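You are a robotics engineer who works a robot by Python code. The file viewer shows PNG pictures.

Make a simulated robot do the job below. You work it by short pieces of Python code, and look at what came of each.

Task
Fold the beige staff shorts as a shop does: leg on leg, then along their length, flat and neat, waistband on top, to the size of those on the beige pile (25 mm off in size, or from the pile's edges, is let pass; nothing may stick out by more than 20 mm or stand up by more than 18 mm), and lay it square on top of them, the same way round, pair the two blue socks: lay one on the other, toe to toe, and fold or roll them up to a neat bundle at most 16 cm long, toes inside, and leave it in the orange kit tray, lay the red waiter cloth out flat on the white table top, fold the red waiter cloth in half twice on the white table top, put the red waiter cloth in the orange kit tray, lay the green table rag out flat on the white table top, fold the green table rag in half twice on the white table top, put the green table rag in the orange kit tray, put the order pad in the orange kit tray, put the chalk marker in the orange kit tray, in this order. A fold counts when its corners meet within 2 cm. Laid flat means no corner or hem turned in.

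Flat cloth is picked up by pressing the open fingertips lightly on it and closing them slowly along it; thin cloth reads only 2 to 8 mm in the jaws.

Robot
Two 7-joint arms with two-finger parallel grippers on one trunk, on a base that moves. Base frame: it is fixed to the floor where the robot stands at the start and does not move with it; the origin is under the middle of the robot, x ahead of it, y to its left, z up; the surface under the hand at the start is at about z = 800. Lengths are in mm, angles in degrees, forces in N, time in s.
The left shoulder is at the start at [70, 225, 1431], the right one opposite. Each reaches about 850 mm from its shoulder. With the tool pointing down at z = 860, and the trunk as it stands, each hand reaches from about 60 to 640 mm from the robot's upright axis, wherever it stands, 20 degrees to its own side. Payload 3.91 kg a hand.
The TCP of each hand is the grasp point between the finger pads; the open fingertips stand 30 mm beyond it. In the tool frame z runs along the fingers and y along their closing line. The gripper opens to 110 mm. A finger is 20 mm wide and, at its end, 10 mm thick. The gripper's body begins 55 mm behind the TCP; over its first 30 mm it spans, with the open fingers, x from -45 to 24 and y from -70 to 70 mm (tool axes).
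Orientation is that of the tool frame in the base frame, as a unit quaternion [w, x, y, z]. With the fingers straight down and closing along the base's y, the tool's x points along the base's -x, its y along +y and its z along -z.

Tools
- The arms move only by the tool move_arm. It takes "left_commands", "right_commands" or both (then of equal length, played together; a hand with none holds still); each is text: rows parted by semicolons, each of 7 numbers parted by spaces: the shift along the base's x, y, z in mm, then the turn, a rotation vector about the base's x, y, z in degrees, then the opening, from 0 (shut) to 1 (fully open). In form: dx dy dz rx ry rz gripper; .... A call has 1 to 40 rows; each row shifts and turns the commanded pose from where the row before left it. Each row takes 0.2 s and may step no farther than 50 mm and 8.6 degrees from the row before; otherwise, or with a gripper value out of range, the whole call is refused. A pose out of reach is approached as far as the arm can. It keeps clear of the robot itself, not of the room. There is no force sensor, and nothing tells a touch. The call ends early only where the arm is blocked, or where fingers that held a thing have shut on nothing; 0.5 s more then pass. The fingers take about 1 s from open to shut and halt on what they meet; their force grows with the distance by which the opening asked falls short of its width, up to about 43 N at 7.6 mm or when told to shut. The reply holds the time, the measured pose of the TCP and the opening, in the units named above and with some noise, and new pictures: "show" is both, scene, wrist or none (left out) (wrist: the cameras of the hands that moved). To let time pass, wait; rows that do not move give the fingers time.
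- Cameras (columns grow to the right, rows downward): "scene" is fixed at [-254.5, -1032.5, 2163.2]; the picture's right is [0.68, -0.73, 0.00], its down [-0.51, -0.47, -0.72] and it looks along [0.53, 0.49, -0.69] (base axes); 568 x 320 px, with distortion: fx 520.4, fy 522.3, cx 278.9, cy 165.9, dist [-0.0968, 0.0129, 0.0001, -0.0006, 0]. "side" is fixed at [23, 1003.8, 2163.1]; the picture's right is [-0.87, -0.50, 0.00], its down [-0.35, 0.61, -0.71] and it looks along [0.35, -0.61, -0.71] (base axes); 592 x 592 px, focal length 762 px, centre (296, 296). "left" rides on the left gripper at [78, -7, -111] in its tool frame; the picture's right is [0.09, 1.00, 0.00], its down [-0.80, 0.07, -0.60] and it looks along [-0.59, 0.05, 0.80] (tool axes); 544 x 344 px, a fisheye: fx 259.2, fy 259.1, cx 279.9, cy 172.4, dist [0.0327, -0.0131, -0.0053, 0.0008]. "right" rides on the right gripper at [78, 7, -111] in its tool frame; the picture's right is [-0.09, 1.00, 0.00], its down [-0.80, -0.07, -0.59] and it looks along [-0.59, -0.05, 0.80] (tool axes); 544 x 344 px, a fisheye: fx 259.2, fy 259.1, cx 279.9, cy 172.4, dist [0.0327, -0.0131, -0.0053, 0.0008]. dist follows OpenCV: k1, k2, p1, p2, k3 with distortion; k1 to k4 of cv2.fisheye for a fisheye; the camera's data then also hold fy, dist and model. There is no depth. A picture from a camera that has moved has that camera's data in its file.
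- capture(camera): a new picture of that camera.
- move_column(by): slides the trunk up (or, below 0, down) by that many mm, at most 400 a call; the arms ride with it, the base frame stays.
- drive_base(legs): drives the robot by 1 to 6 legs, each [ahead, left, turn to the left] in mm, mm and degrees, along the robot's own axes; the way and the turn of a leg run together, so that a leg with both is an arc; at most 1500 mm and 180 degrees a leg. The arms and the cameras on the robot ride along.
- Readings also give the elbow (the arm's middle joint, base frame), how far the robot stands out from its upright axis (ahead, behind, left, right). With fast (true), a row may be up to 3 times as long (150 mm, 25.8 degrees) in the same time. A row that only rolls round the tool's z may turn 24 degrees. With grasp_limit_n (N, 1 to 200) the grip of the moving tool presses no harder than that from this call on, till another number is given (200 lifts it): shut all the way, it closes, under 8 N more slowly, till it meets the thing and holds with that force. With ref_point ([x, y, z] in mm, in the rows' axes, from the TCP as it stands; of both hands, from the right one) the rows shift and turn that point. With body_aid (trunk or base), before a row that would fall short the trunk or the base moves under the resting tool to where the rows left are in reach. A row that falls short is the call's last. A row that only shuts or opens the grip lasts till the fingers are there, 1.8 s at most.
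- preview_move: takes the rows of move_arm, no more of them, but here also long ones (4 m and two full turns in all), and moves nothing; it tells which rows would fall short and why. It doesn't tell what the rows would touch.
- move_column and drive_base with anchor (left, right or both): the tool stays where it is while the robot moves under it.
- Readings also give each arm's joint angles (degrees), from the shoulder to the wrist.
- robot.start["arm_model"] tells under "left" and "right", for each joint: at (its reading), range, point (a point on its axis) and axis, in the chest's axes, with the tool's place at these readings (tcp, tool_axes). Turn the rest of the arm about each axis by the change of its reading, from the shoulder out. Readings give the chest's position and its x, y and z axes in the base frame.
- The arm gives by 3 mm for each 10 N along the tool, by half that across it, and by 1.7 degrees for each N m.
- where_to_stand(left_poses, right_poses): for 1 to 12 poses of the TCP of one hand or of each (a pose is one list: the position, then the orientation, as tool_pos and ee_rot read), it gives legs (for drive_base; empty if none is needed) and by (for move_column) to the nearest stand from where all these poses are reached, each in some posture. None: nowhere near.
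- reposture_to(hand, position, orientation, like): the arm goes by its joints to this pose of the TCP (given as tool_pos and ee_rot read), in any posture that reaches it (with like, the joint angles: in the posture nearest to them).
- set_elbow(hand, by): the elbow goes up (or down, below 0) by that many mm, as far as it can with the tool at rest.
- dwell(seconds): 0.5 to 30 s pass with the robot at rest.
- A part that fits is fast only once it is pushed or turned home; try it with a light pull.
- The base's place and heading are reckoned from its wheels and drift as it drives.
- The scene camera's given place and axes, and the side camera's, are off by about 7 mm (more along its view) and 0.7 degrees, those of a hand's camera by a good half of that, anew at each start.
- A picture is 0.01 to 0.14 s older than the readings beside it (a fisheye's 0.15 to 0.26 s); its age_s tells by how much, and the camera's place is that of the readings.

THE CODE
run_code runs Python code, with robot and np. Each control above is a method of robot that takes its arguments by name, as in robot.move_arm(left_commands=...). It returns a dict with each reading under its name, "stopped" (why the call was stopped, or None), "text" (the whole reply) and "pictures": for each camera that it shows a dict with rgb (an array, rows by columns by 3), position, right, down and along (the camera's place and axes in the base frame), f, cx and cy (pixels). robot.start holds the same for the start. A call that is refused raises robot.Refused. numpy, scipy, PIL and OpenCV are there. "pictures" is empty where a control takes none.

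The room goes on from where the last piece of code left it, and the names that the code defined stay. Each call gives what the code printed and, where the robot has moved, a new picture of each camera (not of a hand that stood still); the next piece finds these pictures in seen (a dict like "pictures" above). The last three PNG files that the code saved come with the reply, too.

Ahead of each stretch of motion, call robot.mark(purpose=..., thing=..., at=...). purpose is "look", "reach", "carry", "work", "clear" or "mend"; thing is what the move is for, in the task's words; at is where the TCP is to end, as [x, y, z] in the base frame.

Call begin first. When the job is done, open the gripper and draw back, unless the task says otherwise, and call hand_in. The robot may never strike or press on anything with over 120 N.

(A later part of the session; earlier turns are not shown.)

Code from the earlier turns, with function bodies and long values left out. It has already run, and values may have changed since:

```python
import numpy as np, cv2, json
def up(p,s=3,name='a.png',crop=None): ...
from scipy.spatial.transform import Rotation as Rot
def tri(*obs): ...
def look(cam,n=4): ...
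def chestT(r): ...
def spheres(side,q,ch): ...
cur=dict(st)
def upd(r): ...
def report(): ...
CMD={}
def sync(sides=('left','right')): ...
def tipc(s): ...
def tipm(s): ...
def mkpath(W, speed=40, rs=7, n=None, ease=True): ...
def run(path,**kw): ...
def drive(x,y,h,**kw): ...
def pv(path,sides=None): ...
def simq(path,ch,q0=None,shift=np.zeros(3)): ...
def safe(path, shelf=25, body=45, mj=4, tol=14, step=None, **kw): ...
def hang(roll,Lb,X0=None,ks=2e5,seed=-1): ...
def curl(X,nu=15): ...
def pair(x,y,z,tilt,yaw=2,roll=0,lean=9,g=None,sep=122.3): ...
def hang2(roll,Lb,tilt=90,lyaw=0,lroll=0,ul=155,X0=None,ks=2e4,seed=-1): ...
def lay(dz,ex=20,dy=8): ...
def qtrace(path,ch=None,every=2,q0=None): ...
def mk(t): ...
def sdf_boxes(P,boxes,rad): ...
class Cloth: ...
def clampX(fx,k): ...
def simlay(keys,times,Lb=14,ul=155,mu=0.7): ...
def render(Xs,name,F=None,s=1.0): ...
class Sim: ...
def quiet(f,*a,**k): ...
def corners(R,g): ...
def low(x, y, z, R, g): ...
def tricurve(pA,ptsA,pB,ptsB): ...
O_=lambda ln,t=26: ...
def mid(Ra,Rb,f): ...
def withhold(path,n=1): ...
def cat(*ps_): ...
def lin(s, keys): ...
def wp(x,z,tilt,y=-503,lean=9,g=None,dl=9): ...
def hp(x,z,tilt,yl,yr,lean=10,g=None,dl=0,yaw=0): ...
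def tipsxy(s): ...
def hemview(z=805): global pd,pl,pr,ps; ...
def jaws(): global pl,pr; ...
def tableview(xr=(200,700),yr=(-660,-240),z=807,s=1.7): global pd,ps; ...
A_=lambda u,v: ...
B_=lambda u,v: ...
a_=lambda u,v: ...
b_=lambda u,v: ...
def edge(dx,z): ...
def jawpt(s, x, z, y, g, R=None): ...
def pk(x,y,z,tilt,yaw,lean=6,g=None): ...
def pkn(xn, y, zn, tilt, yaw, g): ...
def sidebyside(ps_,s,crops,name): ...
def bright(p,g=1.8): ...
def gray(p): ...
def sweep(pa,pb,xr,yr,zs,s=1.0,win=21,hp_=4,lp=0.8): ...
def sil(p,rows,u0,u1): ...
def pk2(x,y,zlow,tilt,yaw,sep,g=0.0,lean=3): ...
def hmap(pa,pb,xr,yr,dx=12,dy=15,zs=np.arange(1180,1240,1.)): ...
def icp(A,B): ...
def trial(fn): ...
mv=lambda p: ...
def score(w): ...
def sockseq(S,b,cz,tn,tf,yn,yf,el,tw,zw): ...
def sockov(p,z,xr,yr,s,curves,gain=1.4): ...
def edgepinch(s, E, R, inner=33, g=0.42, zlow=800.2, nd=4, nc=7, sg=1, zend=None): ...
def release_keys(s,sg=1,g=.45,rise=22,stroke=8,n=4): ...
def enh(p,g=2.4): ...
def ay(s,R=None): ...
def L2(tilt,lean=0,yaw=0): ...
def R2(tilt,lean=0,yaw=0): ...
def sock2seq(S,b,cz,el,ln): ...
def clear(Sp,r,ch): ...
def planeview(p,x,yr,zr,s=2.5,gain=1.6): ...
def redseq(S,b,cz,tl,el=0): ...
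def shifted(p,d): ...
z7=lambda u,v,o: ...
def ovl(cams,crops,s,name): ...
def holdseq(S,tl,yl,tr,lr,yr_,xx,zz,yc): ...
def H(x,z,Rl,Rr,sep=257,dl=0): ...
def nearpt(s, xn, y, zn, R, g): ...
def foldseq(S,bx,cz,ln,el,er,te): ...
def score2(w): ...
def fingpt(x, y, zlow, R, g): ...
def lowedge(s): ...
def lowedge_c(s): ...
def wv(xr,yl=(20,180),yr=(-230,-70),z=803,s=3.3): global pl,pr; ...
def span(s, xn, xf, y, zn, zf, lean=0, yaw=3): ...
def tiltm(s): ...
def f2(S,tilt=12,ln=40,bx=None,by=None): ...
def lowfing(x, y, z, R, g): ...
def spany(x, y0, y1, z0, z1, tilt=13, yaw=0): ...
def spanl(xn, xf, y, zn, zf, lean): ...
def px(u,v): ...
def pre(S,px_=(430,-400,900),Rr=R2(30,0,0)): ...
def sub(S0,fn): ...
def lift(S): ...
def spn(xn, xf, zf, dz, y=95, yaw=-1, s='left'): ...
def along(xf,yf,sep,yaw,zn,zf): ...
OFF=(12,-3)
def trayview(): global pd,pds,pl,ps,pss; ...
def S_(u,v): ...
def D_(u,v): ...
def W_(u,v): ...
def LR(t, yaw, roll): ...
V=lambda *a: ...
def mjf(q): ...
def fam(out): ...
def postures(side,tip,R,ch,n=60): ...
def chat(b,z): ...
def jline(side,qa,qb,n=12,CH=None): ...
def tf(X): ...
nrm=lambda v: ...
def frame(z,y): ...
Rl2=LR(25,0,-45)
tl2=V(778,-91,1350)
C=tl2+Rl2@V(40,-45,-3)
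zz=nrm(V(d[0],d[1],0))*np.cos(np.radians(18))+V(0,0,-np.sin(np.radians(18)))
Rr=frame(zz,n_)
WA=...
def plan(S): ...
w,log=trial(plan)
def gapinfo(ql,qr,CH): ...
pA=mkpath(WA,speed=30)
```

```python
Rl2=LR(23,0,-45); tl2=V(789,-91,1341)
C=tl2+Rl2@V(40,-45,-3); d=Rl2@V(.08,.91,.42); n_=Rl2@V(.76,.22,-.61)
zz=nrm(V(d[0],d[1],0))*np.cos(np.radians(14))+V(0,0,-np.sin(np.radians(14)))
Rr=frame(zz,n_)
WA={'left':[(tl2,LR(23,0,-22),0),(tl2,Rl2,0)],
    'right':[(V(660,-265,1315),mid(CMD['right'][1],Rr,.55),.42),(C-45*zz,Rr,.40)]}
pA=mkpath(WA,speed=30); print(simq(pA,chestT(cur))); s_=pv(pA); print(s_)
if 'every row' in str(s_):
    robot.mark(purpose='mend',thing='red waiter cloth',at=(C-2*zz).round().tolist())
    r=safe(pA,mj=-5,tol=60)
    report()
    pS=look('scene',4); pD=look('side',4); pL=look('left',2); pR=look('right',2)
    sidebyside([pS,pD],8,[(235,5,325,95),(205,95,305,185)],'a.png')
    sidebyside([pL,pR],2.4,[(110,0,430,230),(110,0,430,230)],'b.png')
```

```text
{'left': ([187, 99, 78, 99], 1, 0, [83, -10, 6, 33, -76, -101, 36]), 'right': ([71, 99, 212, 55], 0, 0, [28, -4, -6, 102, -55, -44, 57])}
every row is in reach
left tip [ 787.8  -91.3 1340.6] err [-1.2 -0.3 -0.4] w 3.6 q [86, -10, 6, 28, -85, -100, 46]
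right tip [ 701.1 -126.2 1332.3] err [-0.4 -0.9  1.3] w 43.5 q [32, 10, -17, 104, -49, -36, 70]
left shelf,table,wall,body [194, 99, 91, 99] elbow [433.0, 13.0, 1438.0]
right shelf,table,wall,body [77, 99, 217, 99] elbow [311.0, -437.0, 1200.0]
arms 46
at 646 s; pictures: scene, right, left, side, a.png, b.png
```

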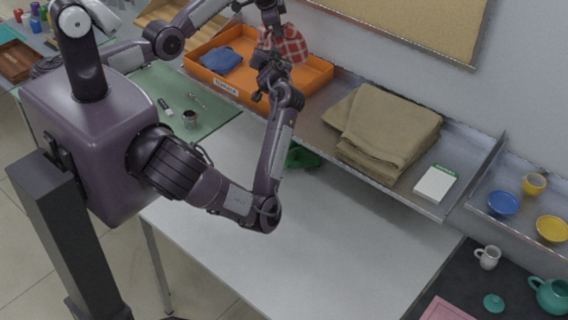

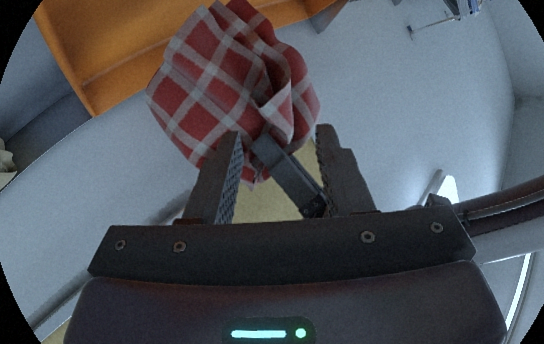

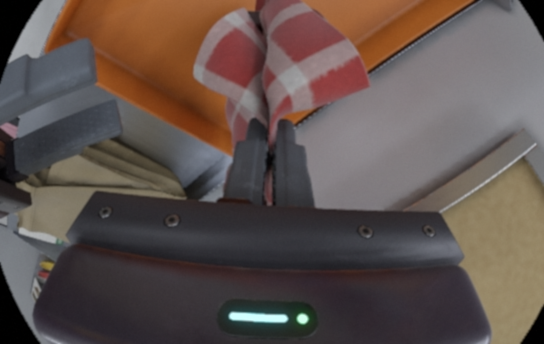

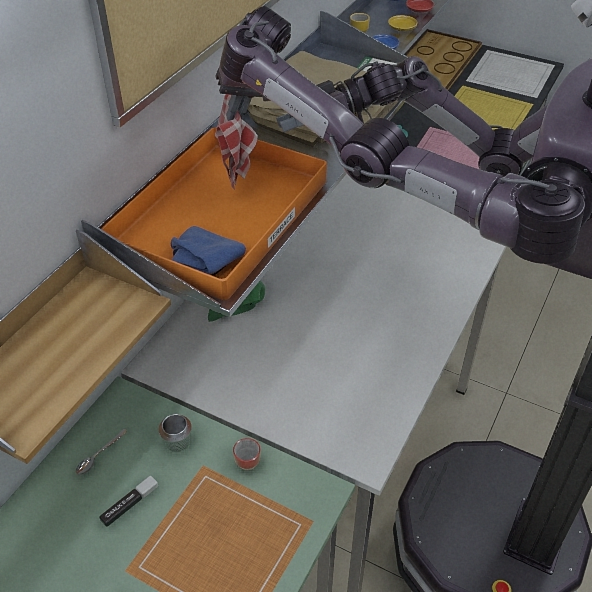

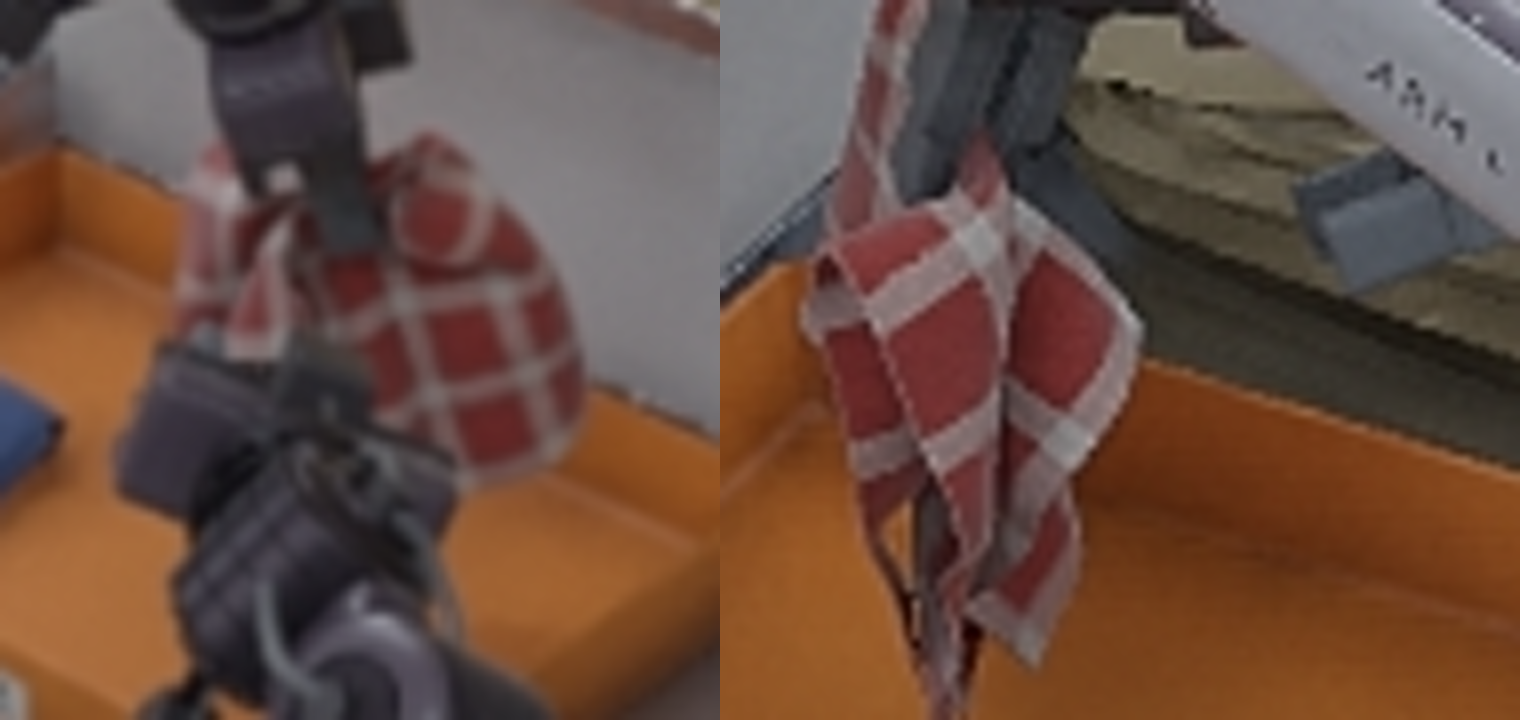

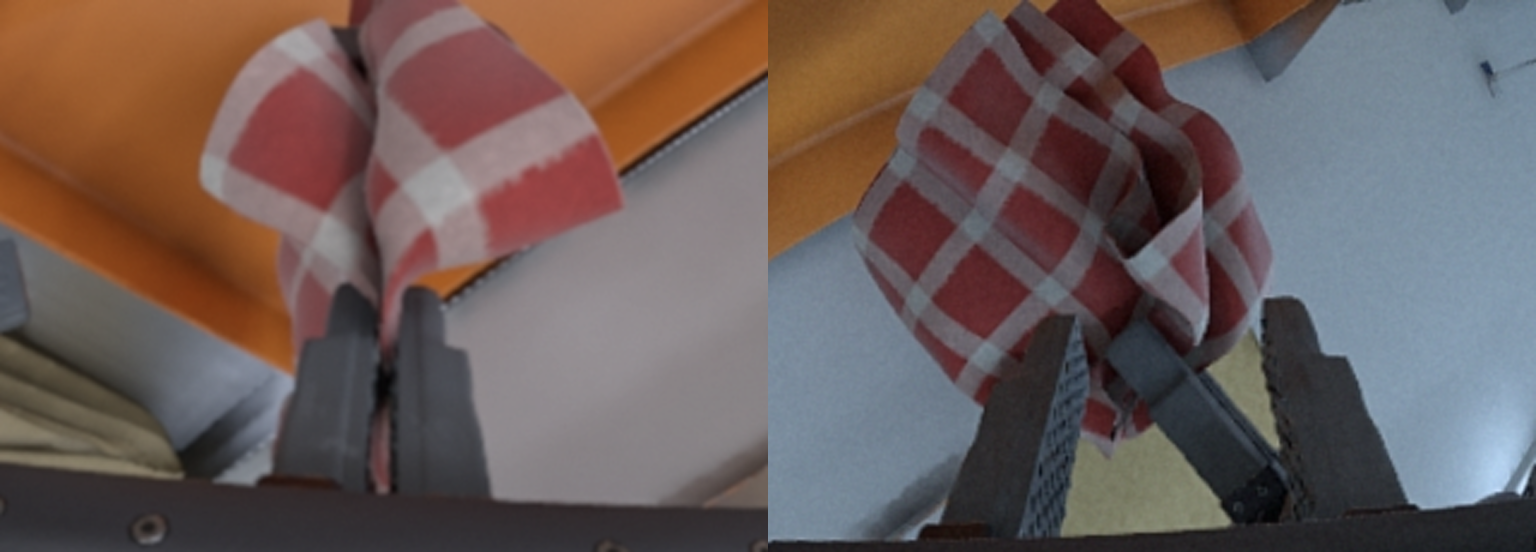

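```python
sS=shifted(pS,OFF); sD=shifted(pD,OFF)
Rr=CMD['right'][1]; tr=tipm('right')
pts={'corner':tri((pL,195.4,77),(pR,260.8,109.2),(sD,257.8,135.6)),
     'corner LR':tri((pL,195.4,77),(pR,260.8,109.2)),
     'A stripe':tri((pL,110+300/2.4,35/2.4),(pR,110+(1198-768)/2.4,200/2.4)),
     'tube stripe':tri((pL,110+335/2.4,245/2.4),(pR,110+(1198-768)/2.4,335/2.4))}
for k,(X,e) in pts.items(): print(k,np.round(X),e,'right tool',np.round(Rr.T@(X-tr)))
print('left tip in right tool',np.round(Rr.T@(tipm('left')-tr)))
up(pR,6,'a.png',(200,40,350,190))
```

```text
corner [ 742. -100. 1310.] [2.9, 3.8, 6.0] right tool [  4. -13.  52.]
corner LR [ 741. -101. 1314.] [0.1, 0.1] right tool [  1. -13.  49.]
A stripe [ 737.  -65. 1306.] [3.7, 3.7] right tool [15. 13. 73.]
tube stripe [ 756.  -82. 1349.] [1.5, 1.5] right tool [-33.   8.  64.]
left tip in right tool [-41. -21.  82.]
at 646 s; pictures: a.png
```

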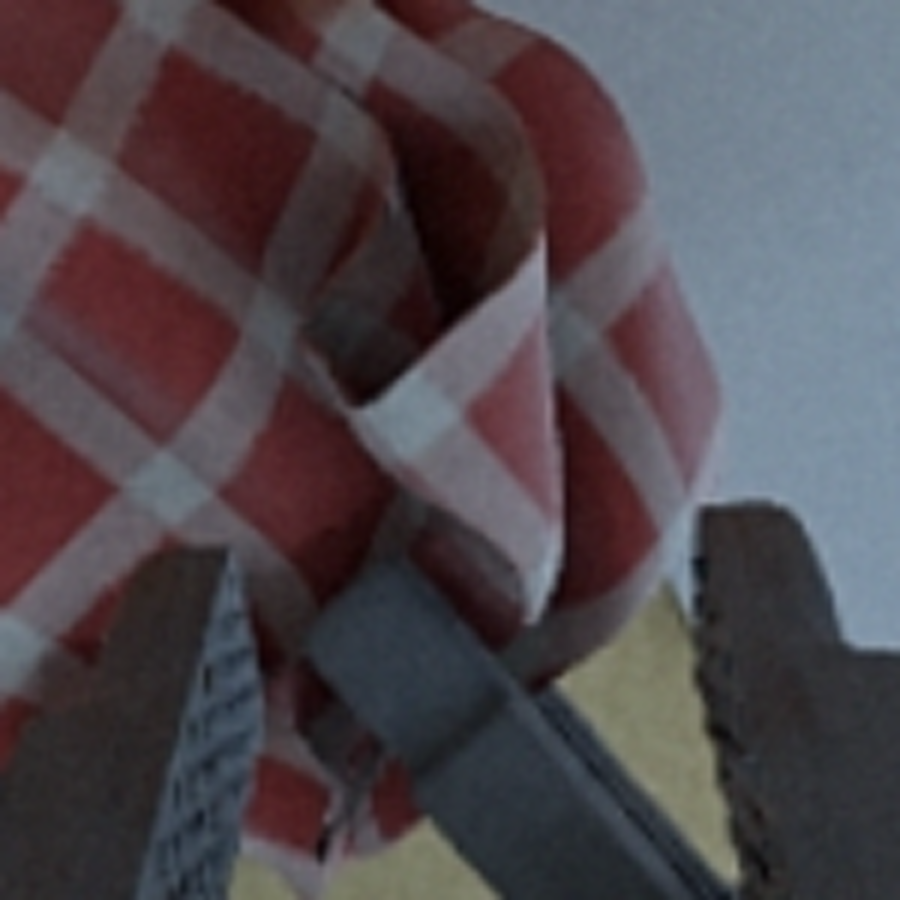

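```python
T=tipc('right')+Rr@V(-4,-4,75)
p=mkpath({'right':[(T,Rr,.44)]},speed=18)
r=safe(p,mj=2); report()
pL=look('left',2); pR=look('right',2); pD=look('side',3)
sidebyside([pL,pR],2.8,[(130,0,390,220),(150,0,410,220)],'b.png')
```

```text
right tip [ 757.1  -77.3 1315.1] err [-0.1  0.1  0.1] w 46.4 q [39, 4, -24, 88, -38, -33, 60]
left shelf,table,wall,body [193, 99, 90, 99] elbow [433.0, 13.0, 1437.0]
right shelf,table,wall,body [41, 99, 161, 94] elbow [340.0, -404.0, 1219.0]
arms 11
at 648 s; pictures: scene, right, side, b.png
```

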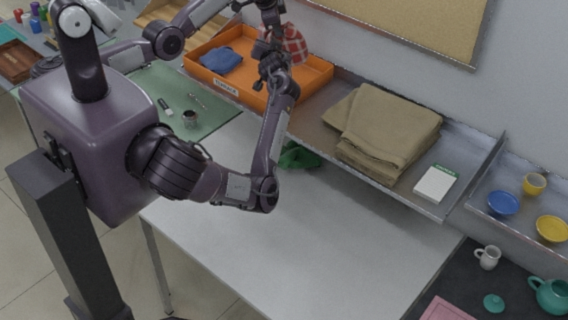

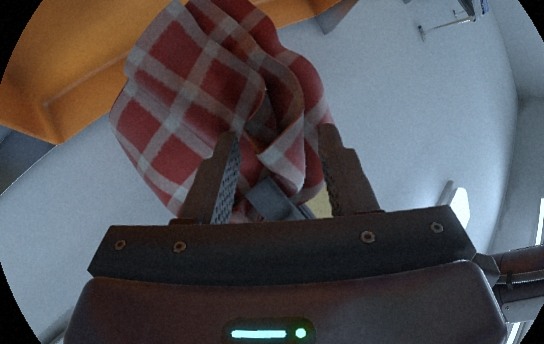

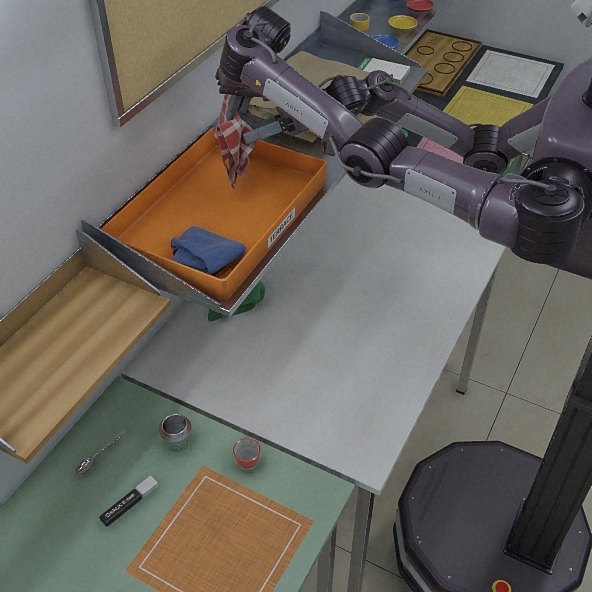

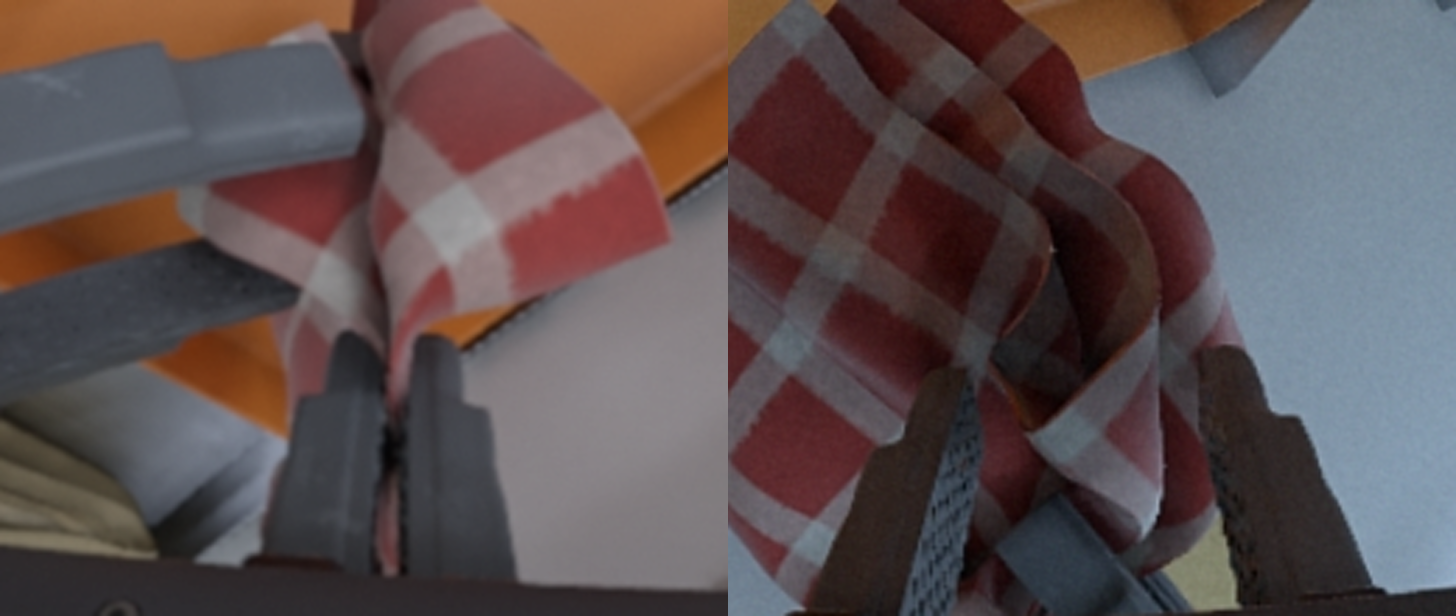

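```python
p=lin('right',[(T+Rr@V(0,1,2),Rr,0.0,5),(T+Rr@V(0,1,2),Rr,0.0,1)])
r=run(p)
pL=look('left',2); pR=look('right',2)
sidebyside([pL,pR],2.8,[(130,0,390,220),(150,0,410,220)],'b.png')
```

```text
right tip [ 757.7  -75.9 1315.5] err [-0.3 -0.6  0.7] w 2.7 q [40, 4, -24, 88, -38, -33, 60]
at 655 s; pictures: scene, right, side, b.png
```

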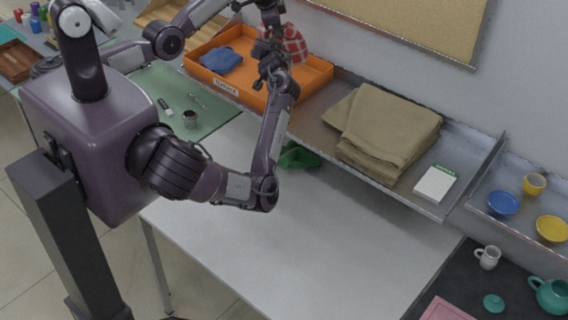

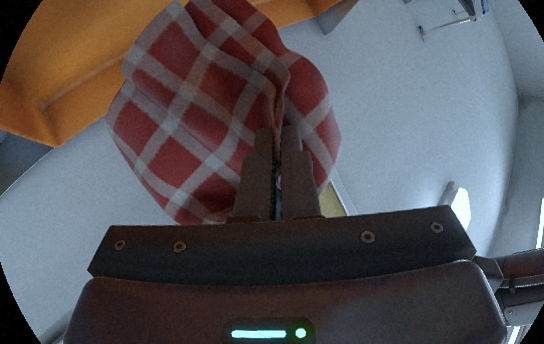

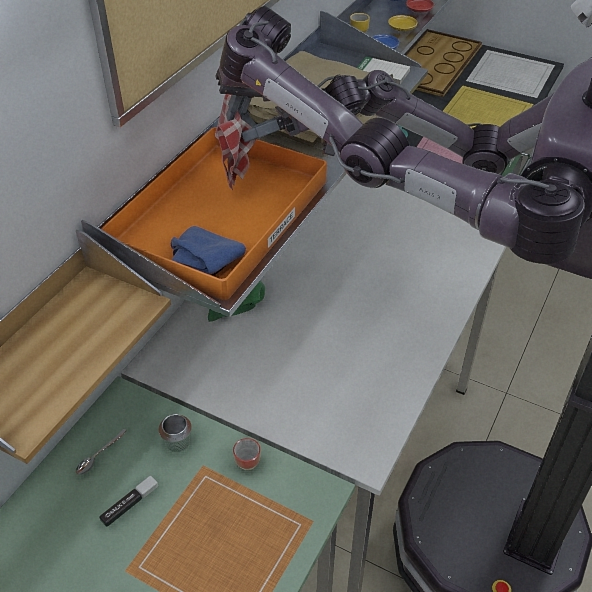

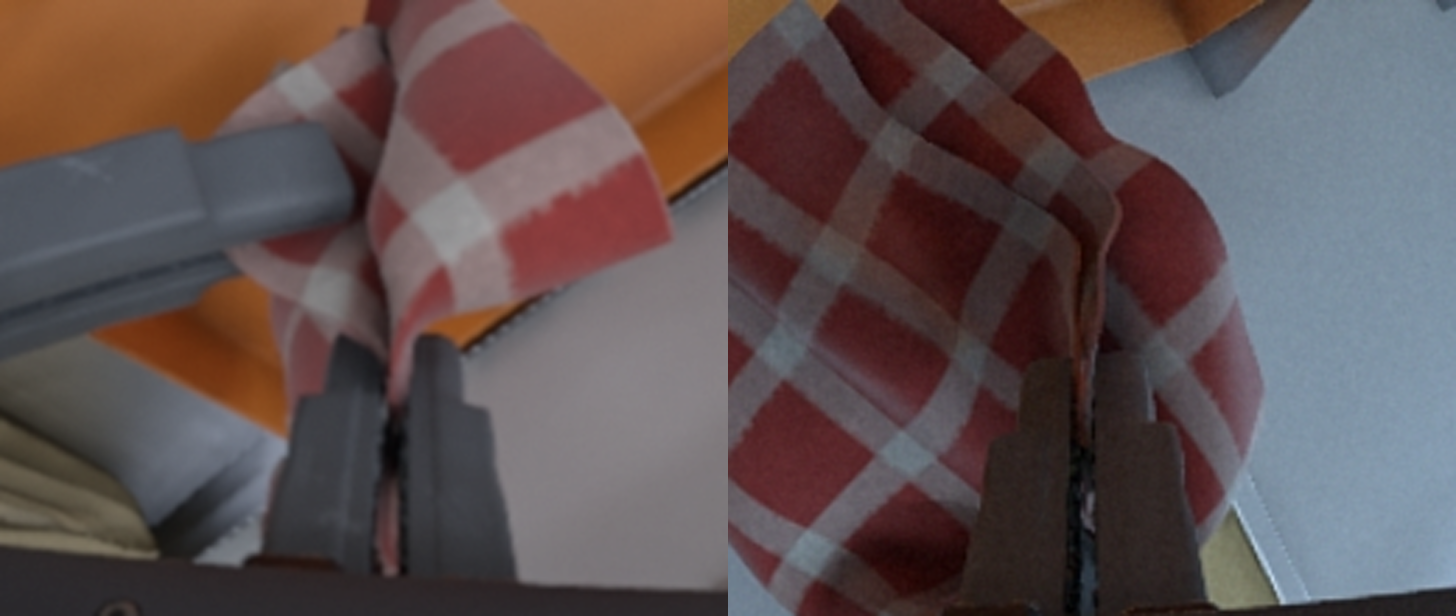

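```python
upd(robot.move_arm(left_commands='0 0 0 0 0 0 0',grasp_limit_n=4))
print(cur['left_grip_width'])
p=mkpath({'right':[(V(742,-98,1290),Rr,0),(V(712,-140,1300),Rr,0)]},speed=16)
r=safe(p,mj=2,shelf=15); report()
print(cur['left_grip_width'],cur['right_grip_width'])
pL=look('left',2); pR=look('right',2)
sidebyside([pL,pR],2.4,[(100,0,420,220),(110,0,430,220)],'b.png')
```

```text
4.2
right tip [ 715.7 -134.7 1304.3] err [3.7 5.1 3.9] w 2.7 q [30, 12, -18, 101, -45, -31, 65]
left shelf,table,wall,body [191, 99, 93, 99] elbow [433.0, 10.0, 1439.0]
right shelf,table,wall,body [44, 99, 202, 99] elbow [301.0, -444.0, 1194.0]
arms 55
6.3 2.7
at 660 s; pictures: scene, right, left, side, b.png
```

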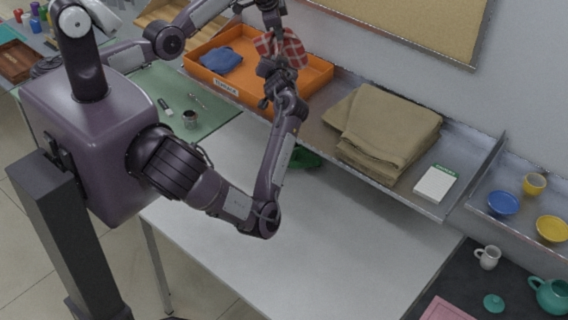

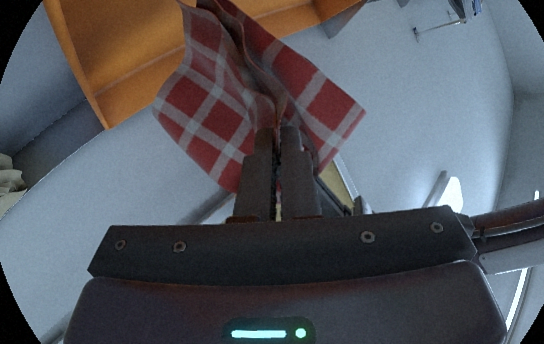

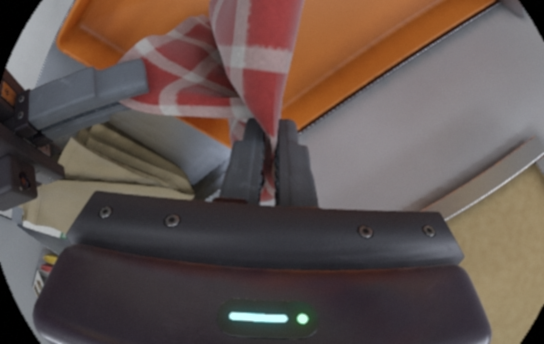

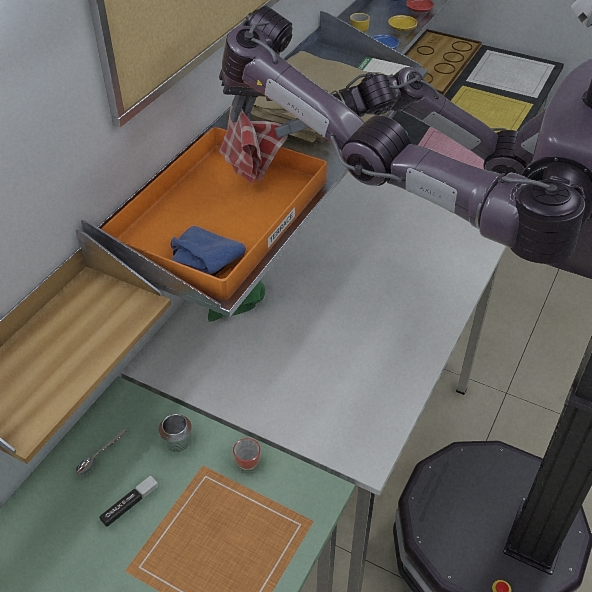

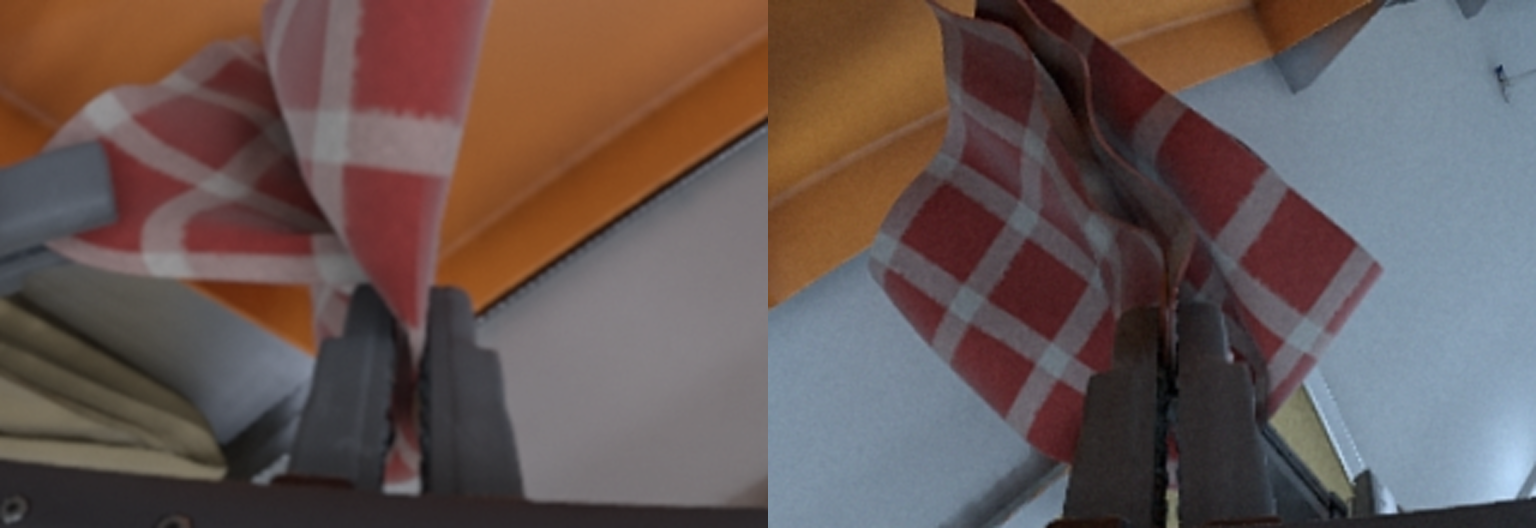

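```python
p=mkpath({'right':[(V(730,-122,1325),Rr,0)]},speed=16)
r=safe(p,mj=2,shelf=15)
robot.mark(purpose='mend',thing='red waiter cloth',at=[610,-91,1368])
drive(-95,-166,0)
sync(); report()
print(np.round(tipm('left')),np.round(tipm('right')),cur['left_grip_width'],cur['right_grip_width'])
pL=look('left',2); pR=look('right',2)
sidebyside([pL,pR],2.4,[(100,0,420,220),(110,0,430,220)],'b.png')
```

```text
right tip [ 729.7 -122.7 1325.5] err [-0.3 -0.8  0.5] w 2.7 q [35, 10, -18, 98, -46, -33, 67]
left [609.5, -89.6, 1369.1] w 4.0 q [85.5, -10.0, 7.5, 28.6, -85.4, -101.5, 45.3]
right [544.1, -141.8, 1333.3] w 2.7 q [35.4, 9.6, -18.4, 97.5, -46.2, -33.3, 66.8]
base [-96.6, -170.4, 0.4] chest [-91.2, -166.2, 1439.3] t 664.3
left shelf,table,wall,body [184, 99, 257, 99] elbow [269.0, 12.0, 1436.0]
right shelf,table,wall,body [136, 99, 353, 99] elbow [162.0, -433.0, 1208.0]
arms 32
[ 621.  -89. 1341.] [ 565. -121. 1326.] 4.0 2.7
at 665 s; pictures: scene, right, left, side, b.png
```

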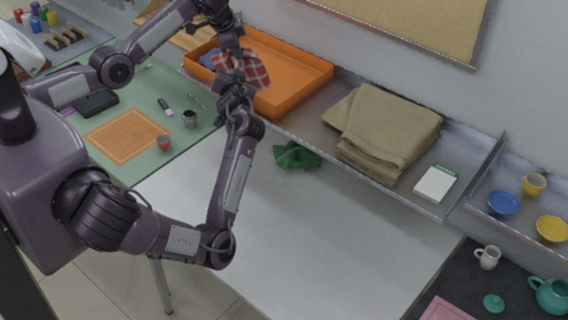

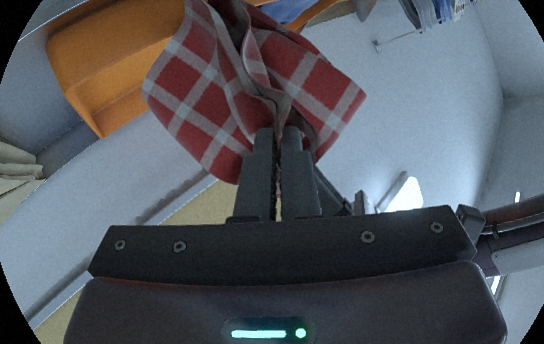

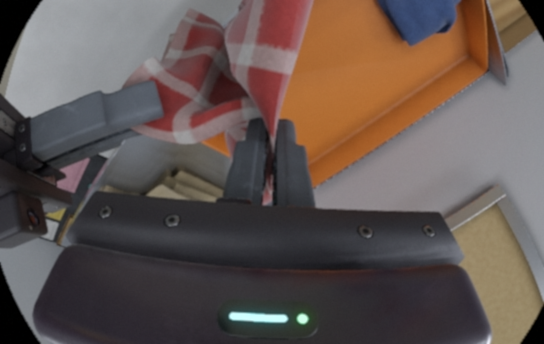

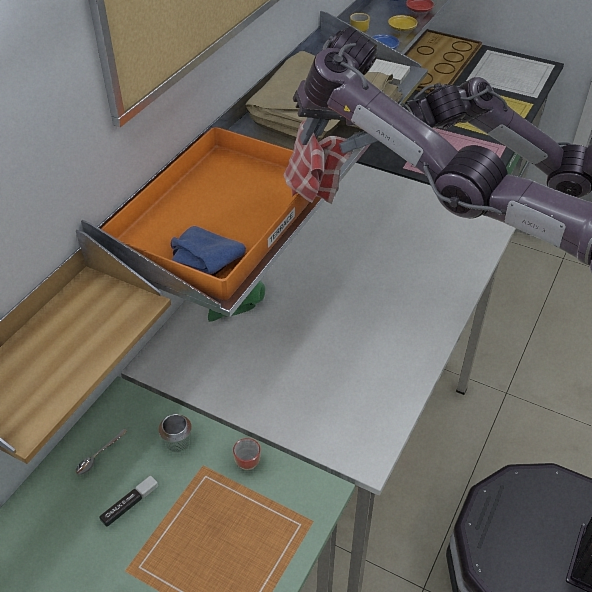

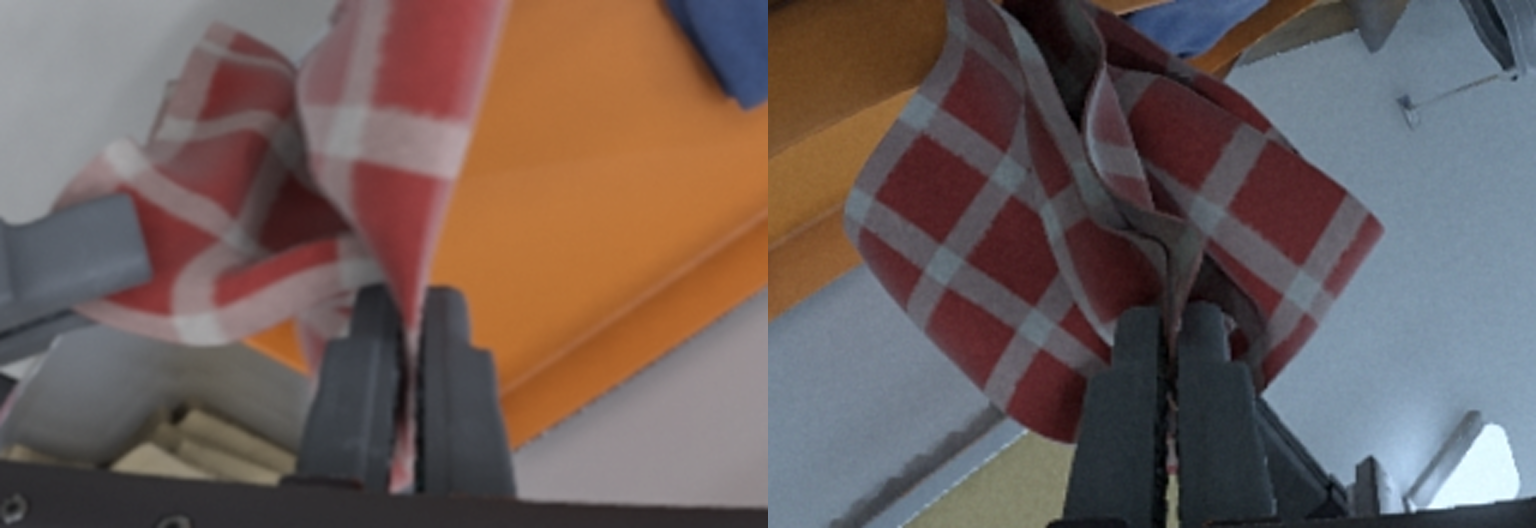

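```python
Rr0=CMD['right'][1]
WB={'left':[(V(575,-80,1310),LR(32,0,-25),0),(V(510,-55,1235),L2(40,6),0)],
    'right':[(V(535,-122,1280),Rr0,0),(V(515,-112,1190),mid(Rr0,R2(60,55),.5),0)]}
def plan(S):
    S.arms(WB,'back')
    S.col(-120)
    S.arms({'left':[(V(450,-20,1060),L2(30,10),0)],'right':[(V(472,-90,1018),R2(55,55),0)]},'pre')
    S.arms({'right':[(V(500,-175,975),R2(45,55),0)]},'pull')
    S.arms({'left':[(V(400,-15,1000),L2(18,10),0)],'right':[(V(400,-225,1000),R2(25,42),0)]},'taut')
    S.arms({'left':[(V(340,25,975),L2(10,15),0)],'right':[(V(340,-245,975),R2(12,35),0)]},'slide')
    S.arms({'left':[(V(470,25,812),L2(5,15),0)],'right':[(V(470,-245,812),R2(5,35),0)]},'lay')
w,log=trial(plan); print(w)
for l in log: print(l)
pB=mkpath(WB,speed=30); print(str(pv(pB))[:300])
```

```text
{'shelf': 79, 'table': 54, 'body': -18, 'mj': 0, 'err': 0, 'gap': 72}
('back', {'left': ([157, 99, 262, 25], 0, 0, [32, -20, 13, 102, -84, -101, -22]), 'right': ([104, 99, 353, 98], 32, 0, [25, 23, -34, 95, -30, -11, 16])}, 72)
('col', {'left': ([98, 99, 393, 26], 0, 0, [32, -20, 13, 102, -84, -101, -22]), 'right': ([79, 99, 384, 99], 46, 0, [25, 23, -34, 95, -30, -11, 16])}, 72)
('pre', {'left': ([103, 99, 397, -14], 0, 0, [16, -23, 14, 116, -44, -102, -66]), 'right': ([82, 99, 386, 99], 46, 0, [31, 29, -48, 95, -28, -8, -18])}, 96)
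('pull', {'right': ([102, 99, 385, 99], 45, 0, [34, 35, -45, 84, -38, 4, -13])}, 202)
('taut', {'left': ([132, 99, 436, -18], 0, 0, [9, -23, 13, 116, -37, -107, -72]), 'right': ([108, 99, 395, 99], 27, 0, [31, 48, -39, 110, -57, -11, 21])}, 205)
('slide', {'left': ([162, 99, 466, -17], 0, 0, [2, -23, 17, 122, -14, -113, -97]), 'right': ([169, 99, 471, 99], 15, 0, [32, 50, -40, 115, -69, -13, 36])}, 265)
('lay', {'left': ([141, 81, 360, -15], 0, 0, [22, -10, 18, 70, -11, -87, -94]), 'right': ([128, 54, 358, 99], 15, 0, [47, 23, -54, 50, -63, -3, 3])}, 255)
left hand would fall short: row 1, 2, 3, 4, 5, 6, 7, 8, 9, 10, 11, 12 (row 1: the arm would meet the robot's body; short by 10.0 mm and 4.0 degrees; another posture of the arm reaches the last pose; with body_aid the robot looks f
at 665 s; pictures: scene, side
```

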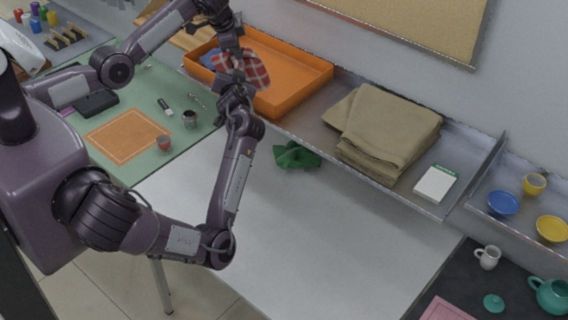

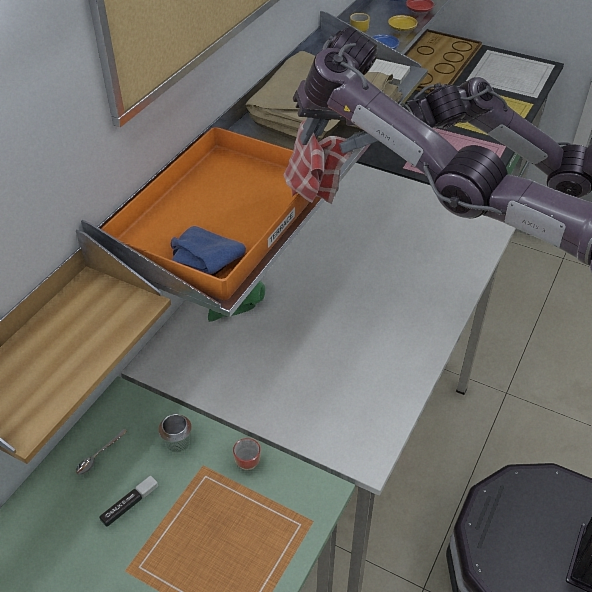

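```python
o=postures('left',tipc('left'),CMD['left'][1],chestT(cur),120)
o=sorted([x for x in o if x[1][5]<-30],key=lambda x:x[1][4])
last=-999
for m,q,c_ in o:
    if q[4]-last>12:
        last=q[4]; print(np.round(q).astype(int),np.round(spheres('left',q,chestT(cur))[0][3]),np.round(c_))
tl=tipc('left')
for W in ([(tl,LR(23,0,0),0),(V(585,-80,1315),L2(34,0),0),(V(510,-55,1235),L2(42,0),0)],
          [(tl+V(0,0,-10),LR(30,0,-20),0),(V(585,-80,1305),L2(38,-5),0),(V(510,-55,1235),L2(45,-8),0)]):
    pp=mkpath({'left':W},speed=30); print(simq(pp,chestT(cur)),str(pv(pp))[:200])
```

```text
[  80  -12    9   37  -73 -104   33] [ 267.    4. 1410.] [181.  99. 253.  99.]
[  74  -13    7   47  -58 -106   17] [ 260.   -4. 1380.] [181.  99. 253.  99.]
[  70  -13    1   55  -37 -106    0] [ 255.   -4. 1358.] [181.  99. 253.  99.]
[  68  -12   -3   58  -25 -106  -10] [ 252.   -3. 1349.] [181.  99. 253.  99.]
[  67  -11   -7   60  -12 -105  -21] [ 251.   -0. 1344.] [181.  99. 253.  99.]
[  67  -11  -12   60    1 -105  -31] [ 251.    2. 1343.] [181.  99. 253.  99.]
[  68  -10  -17   59   20 -105  -46] [ 253.    4. 1348.] [181.  99. 253.  99.]
[  71  -10  -22   55   38 -106  -60] [ 256.    3. 1359.] [181.  99. 253.  99.]
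[  81  -15  -25   35   76 -104  -95] [ 260.  -25. 1413.] [182.  99. 253.  99.]
{'left': ([155, 99, 246, 41], 0, 0, [31, -12, 2, 103, -84, -101, -10])} left hand would fall short: row 2, 3, 4, 5, 6, 7, 8, 9, 10, 11, 12, 13, 14 (row 2: the arm would meet the robot's body; short by 0.0 mm and 7.0 degrees; another posture of the arm reaches the last pos
{'left': ([148, 99, 253, 62], 0, 0, [33, -5, -10, 101, -84, -104, 3])} left hand would fall short: row 1, 2, 3, 4, 5, 6, 7, 8, 9, 10, 11, 12 (row 1: the arm would meet the robot's body; short by 1.0 mm and 3.0 degrees; another posture of the arm reaches the last pose; wi
at 665 s; pictures: scene, side
```

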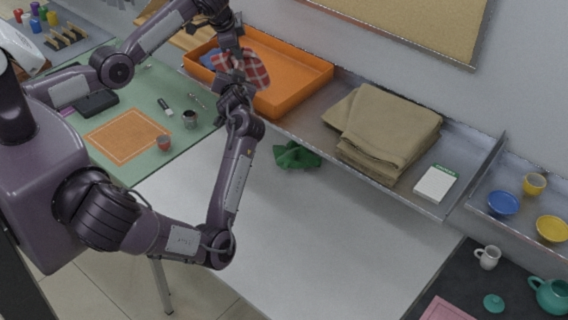

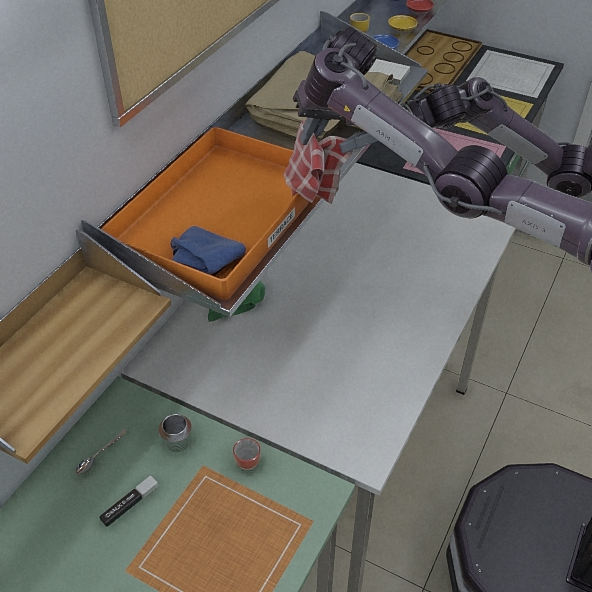

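```python
upd(robot.set_elbow(hand='left',by=-92)); sync()
print(cur['left_joint angles'],cur['left_elbow'],np.round(tipm('left')),cur['left_grip_width'])
Rr0=CMD['right'][1]
WB={'left':[(V(575,-80,1310),LR(33,0,-25),0),(V(510,-55,1235),L2(42,6),0)],
    'right':[(V(535,-122,1280),Rr0,0),(V(515,-112,1190),mid(Rr0,R2(60,55),.5),0)]}
def plan(S):
    S.arms(WB,'back')
    S.col(-120)
    S.arms({'left':[(V(450,-20,1060),L2(30,10),0)],'right':[(V(472,-90,1018),R2(55,55),0)]},'pre')
    S.arms({'right':[(V(500,-175,975),R2(45,55),0)]},'pull')
    S.arms({'left':[(V(400,-15,1000),L2(18,10),0)],'right':[(V(400,-225,1000),R2(25,42),0)]},'taut')
    S.arms({'left':[(V(340,25,975),L2(10,15),0)],'right':[(V(340,-245,975),R2(12,35),0)]},'slide')
    S.arms({'left':[(V(470,25,812),L2(5,15),0)],'right':[(V(470,-245,812),R2(5,35),0)]},'lay')
w,log=trial(plan); print(w)
for l in log: print(l)
pB=mkpath(WB,speed=30); print(str(pv(pB))[:300])
```

```text
[85.6, -10.0, 7.7, 28.5, -85.5, -101.7, 45.5] [269.0, 12.0, 1437.0] [ 623.  -89. 1341.] 4.0
{'shelf': 78, 'table': 54, 'body': -18, 'mj': 0, 'err': 0, 'gap': 68}
('back', {'left': ([158, 99, 259, 31], 0, 0, [30, -16, 9, 104, -84, -97, -19]), 'right': ([104, 99, 351, 98], 32, 0, [25, 23, -34, 95, -30, -11, 16])}, 68)
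('col', {'left': ([102, 99, 400, 30], 0, 0, [30, -16, 9, 104, -84, -97, -19]), 'right': ([78, 99, 383, 99], 46, 0, [25, 23, -34, 95, -30, -11, 16])}, 68)
('pre', {'left': ([105, 99, 401, -14], 0, 0, [16, -23, 14, 116, -44, -102, -66]), 'right': ([82, 99, 386, 99], 46, 0, [31, 29, -48, 95, -28, -8, -18])}, 96)
('pull', {'right': ([102, 99, 385, 99], 45, 0, [34, 35, -45, 84, -38, 4, -13])}, 202)
('taut', {'left': ([132, 99, 436, -18], 0, 0, [9, -23, 13, 116, -37, -107, -72]), 'right': ([108, 99, 395, 99], 27, 0, [31, 48, -39, 110, -57, -11, 21])}, 205)
('slide', {'left': ([162, 99, 466, -17], 0, 0, [2, -23, 17, 122, -14, -113, -97]), 'right': ([169, 99, 471, 99], 15, 0, [32, 50, -40, 115, -69, -13, 36])}, 265)
('lay', {'left': ([141, 81, 360, -15], 0, 0, [22, -10, 18, 70, -11, -87, -94]), 'right': ([128, 54, 358, 99], 15, 0, [46, 23, -54, 50, -63, -3, 3])}, 256)
left hand would fall short: row 1, 2, 3, 4, 5, 6, 7, 8, 9, 10, 11, 12 (row 1: the arm would meet the robot's body; short by 11.0 mm and 4.0 degrees; another posture of the arm reaches the last pose; with body_aid the robot looks f
at 666 s; pictures: scene, side
```

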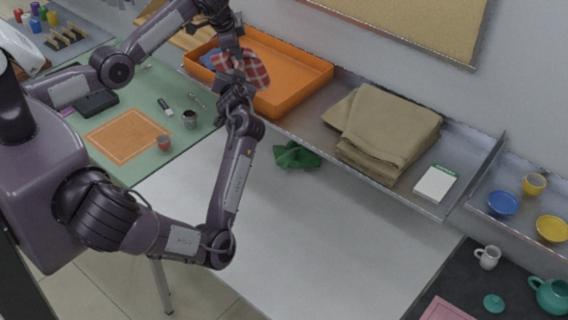

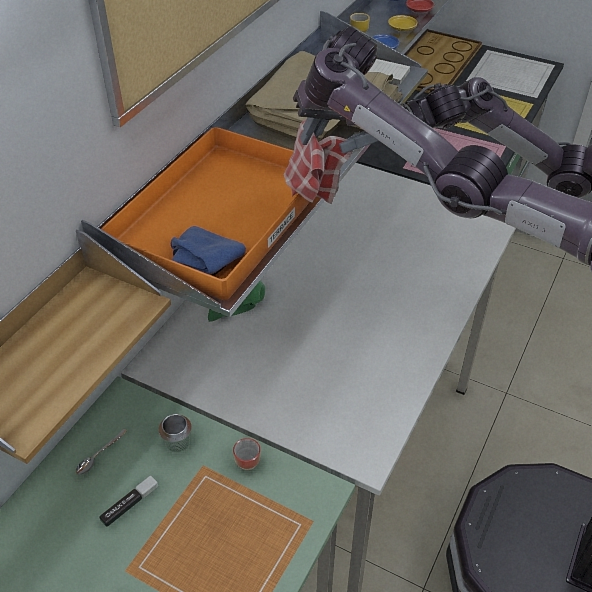

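```python
def LRl(t,ln,roll): return L2(t,ln)@Rot.from_euler('z',roll,degrees=True).as_matrix()
print(np.abs(LRl(23,0,-45)-LR(23,0,-45)).max())
WB={'left':[(V(612,-86,1332),LRl(25,14,-38),0),(V(570,-75,1295),LRl(35,28,-22),0),(V(510,-55,1235),L2(42,32),0)],
    'right':[(V(558,-121,1315),Rr0,0),(V(535,-122,1268),Rr0,0),(V(520,-118,1200),mid(Rr0,R2(60,55),.5),0)]}
def plan(S):
    S.arms(WB,'back')
    S.col(-120)
    S.arms({'left':[(V(450,-20,1060),L2(30,30),0)],'right':[(V(465,-100,1035),R2(55,55),0)]},'pre')
    S.arms({'right':[(V(485,-205,1005),R2(45,55),0)]},'pull')
    S.arms({'left':[(V(400,-15,1000),L2(22,30),0)],'right':[(V(400,-225,1000),R2(25,42),0)]},'taut')
    S.arms({'left':[(V(340,25,975),L2(12,33),0)],'right':[(V(340,-245,975),R2(12,35),0)]},'slide')
    S.arms({'left':[(V(470,25,812),L2(5,33),0)],'right':[(V(470,-245,812),R2(5,35),0)]},'lay')
w,log=trial(plan); print(w)
for l in log: print(l)
pB=mkpath(WB,speed=30); print(str(pv(pB))[:300])
```

```text
1.1102230246251565e-16
{'shelf': 75, 'table': 54, 'body': -17, 'mj': 0, 'err': 14, 'gap': 97}
('back', {'left': ([143, 99, 252, 16], 0, 0, [31, -23, 7, 104, 65, -102, -166]), 'right': ([102, 99, 347, 98], 32, 0, [26, 23, -33, 96, -31, -12, 17])}, 97)
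('col', {'left': ([95, 99, 390, 17], 0, 0, [31, -23, 7, 104, 65, -102, -166]), 'right': ([75, 99, 380, 99], 46, 0, [26, 23, -33, 96, -31, -12, 17])}, 97)
('pre', {'left': ([100, 99, 393, 16], 1, 0, [20, -10, 0, 109, 63, -113, -154]), 'right': ([77, 99, 382, 99], 44, 0, [30, 31, -46, 99, -30, -9, -16])}, 103)
('pull', {'right': ([103, 99, 400, 99], 42, 0, [31, 41, -40, 92, -41, 5, -9])}, 220)
('taut', {'left': ([127, 99, 432, 27], 0, 0, [11, -8, 0, 112, 63, -115, -153]), 'right': ([110, 99, 408, 99], 26, 0, [30, 48, -38, 110, -57, -12, 21])}, 231)
('slide', {'left': ([167, 99, 470, -17], 0, 14, [5, -23, 20, 119, 25, -115, -135]), 'right': ([169, 99, 471, 99], 14, 0, [31, 50, -40, 115, -69, -13, 36])}, 253)
('lay', {'left': ([157, 59, 359, -16], 0, 8, [33, -15, 39, 60, 23, -91, -140]), 'right': ([128, 54, 358, 99], 15, 0, [46, 23, -54, 50, -63, -4, 3])}, 282)
left hand would fall short: row 1, 2, 3, 4, 5, 6, 7, 8, 9, 10, 11, 12, 13, 14, 15 (row 1: the arm would meet the robot's body; short by 3.0 mm and 4.0 degrees; another posture of the arm reaches the last pose; with body_aid the ro
at 666 s; pictures: scene, side
```

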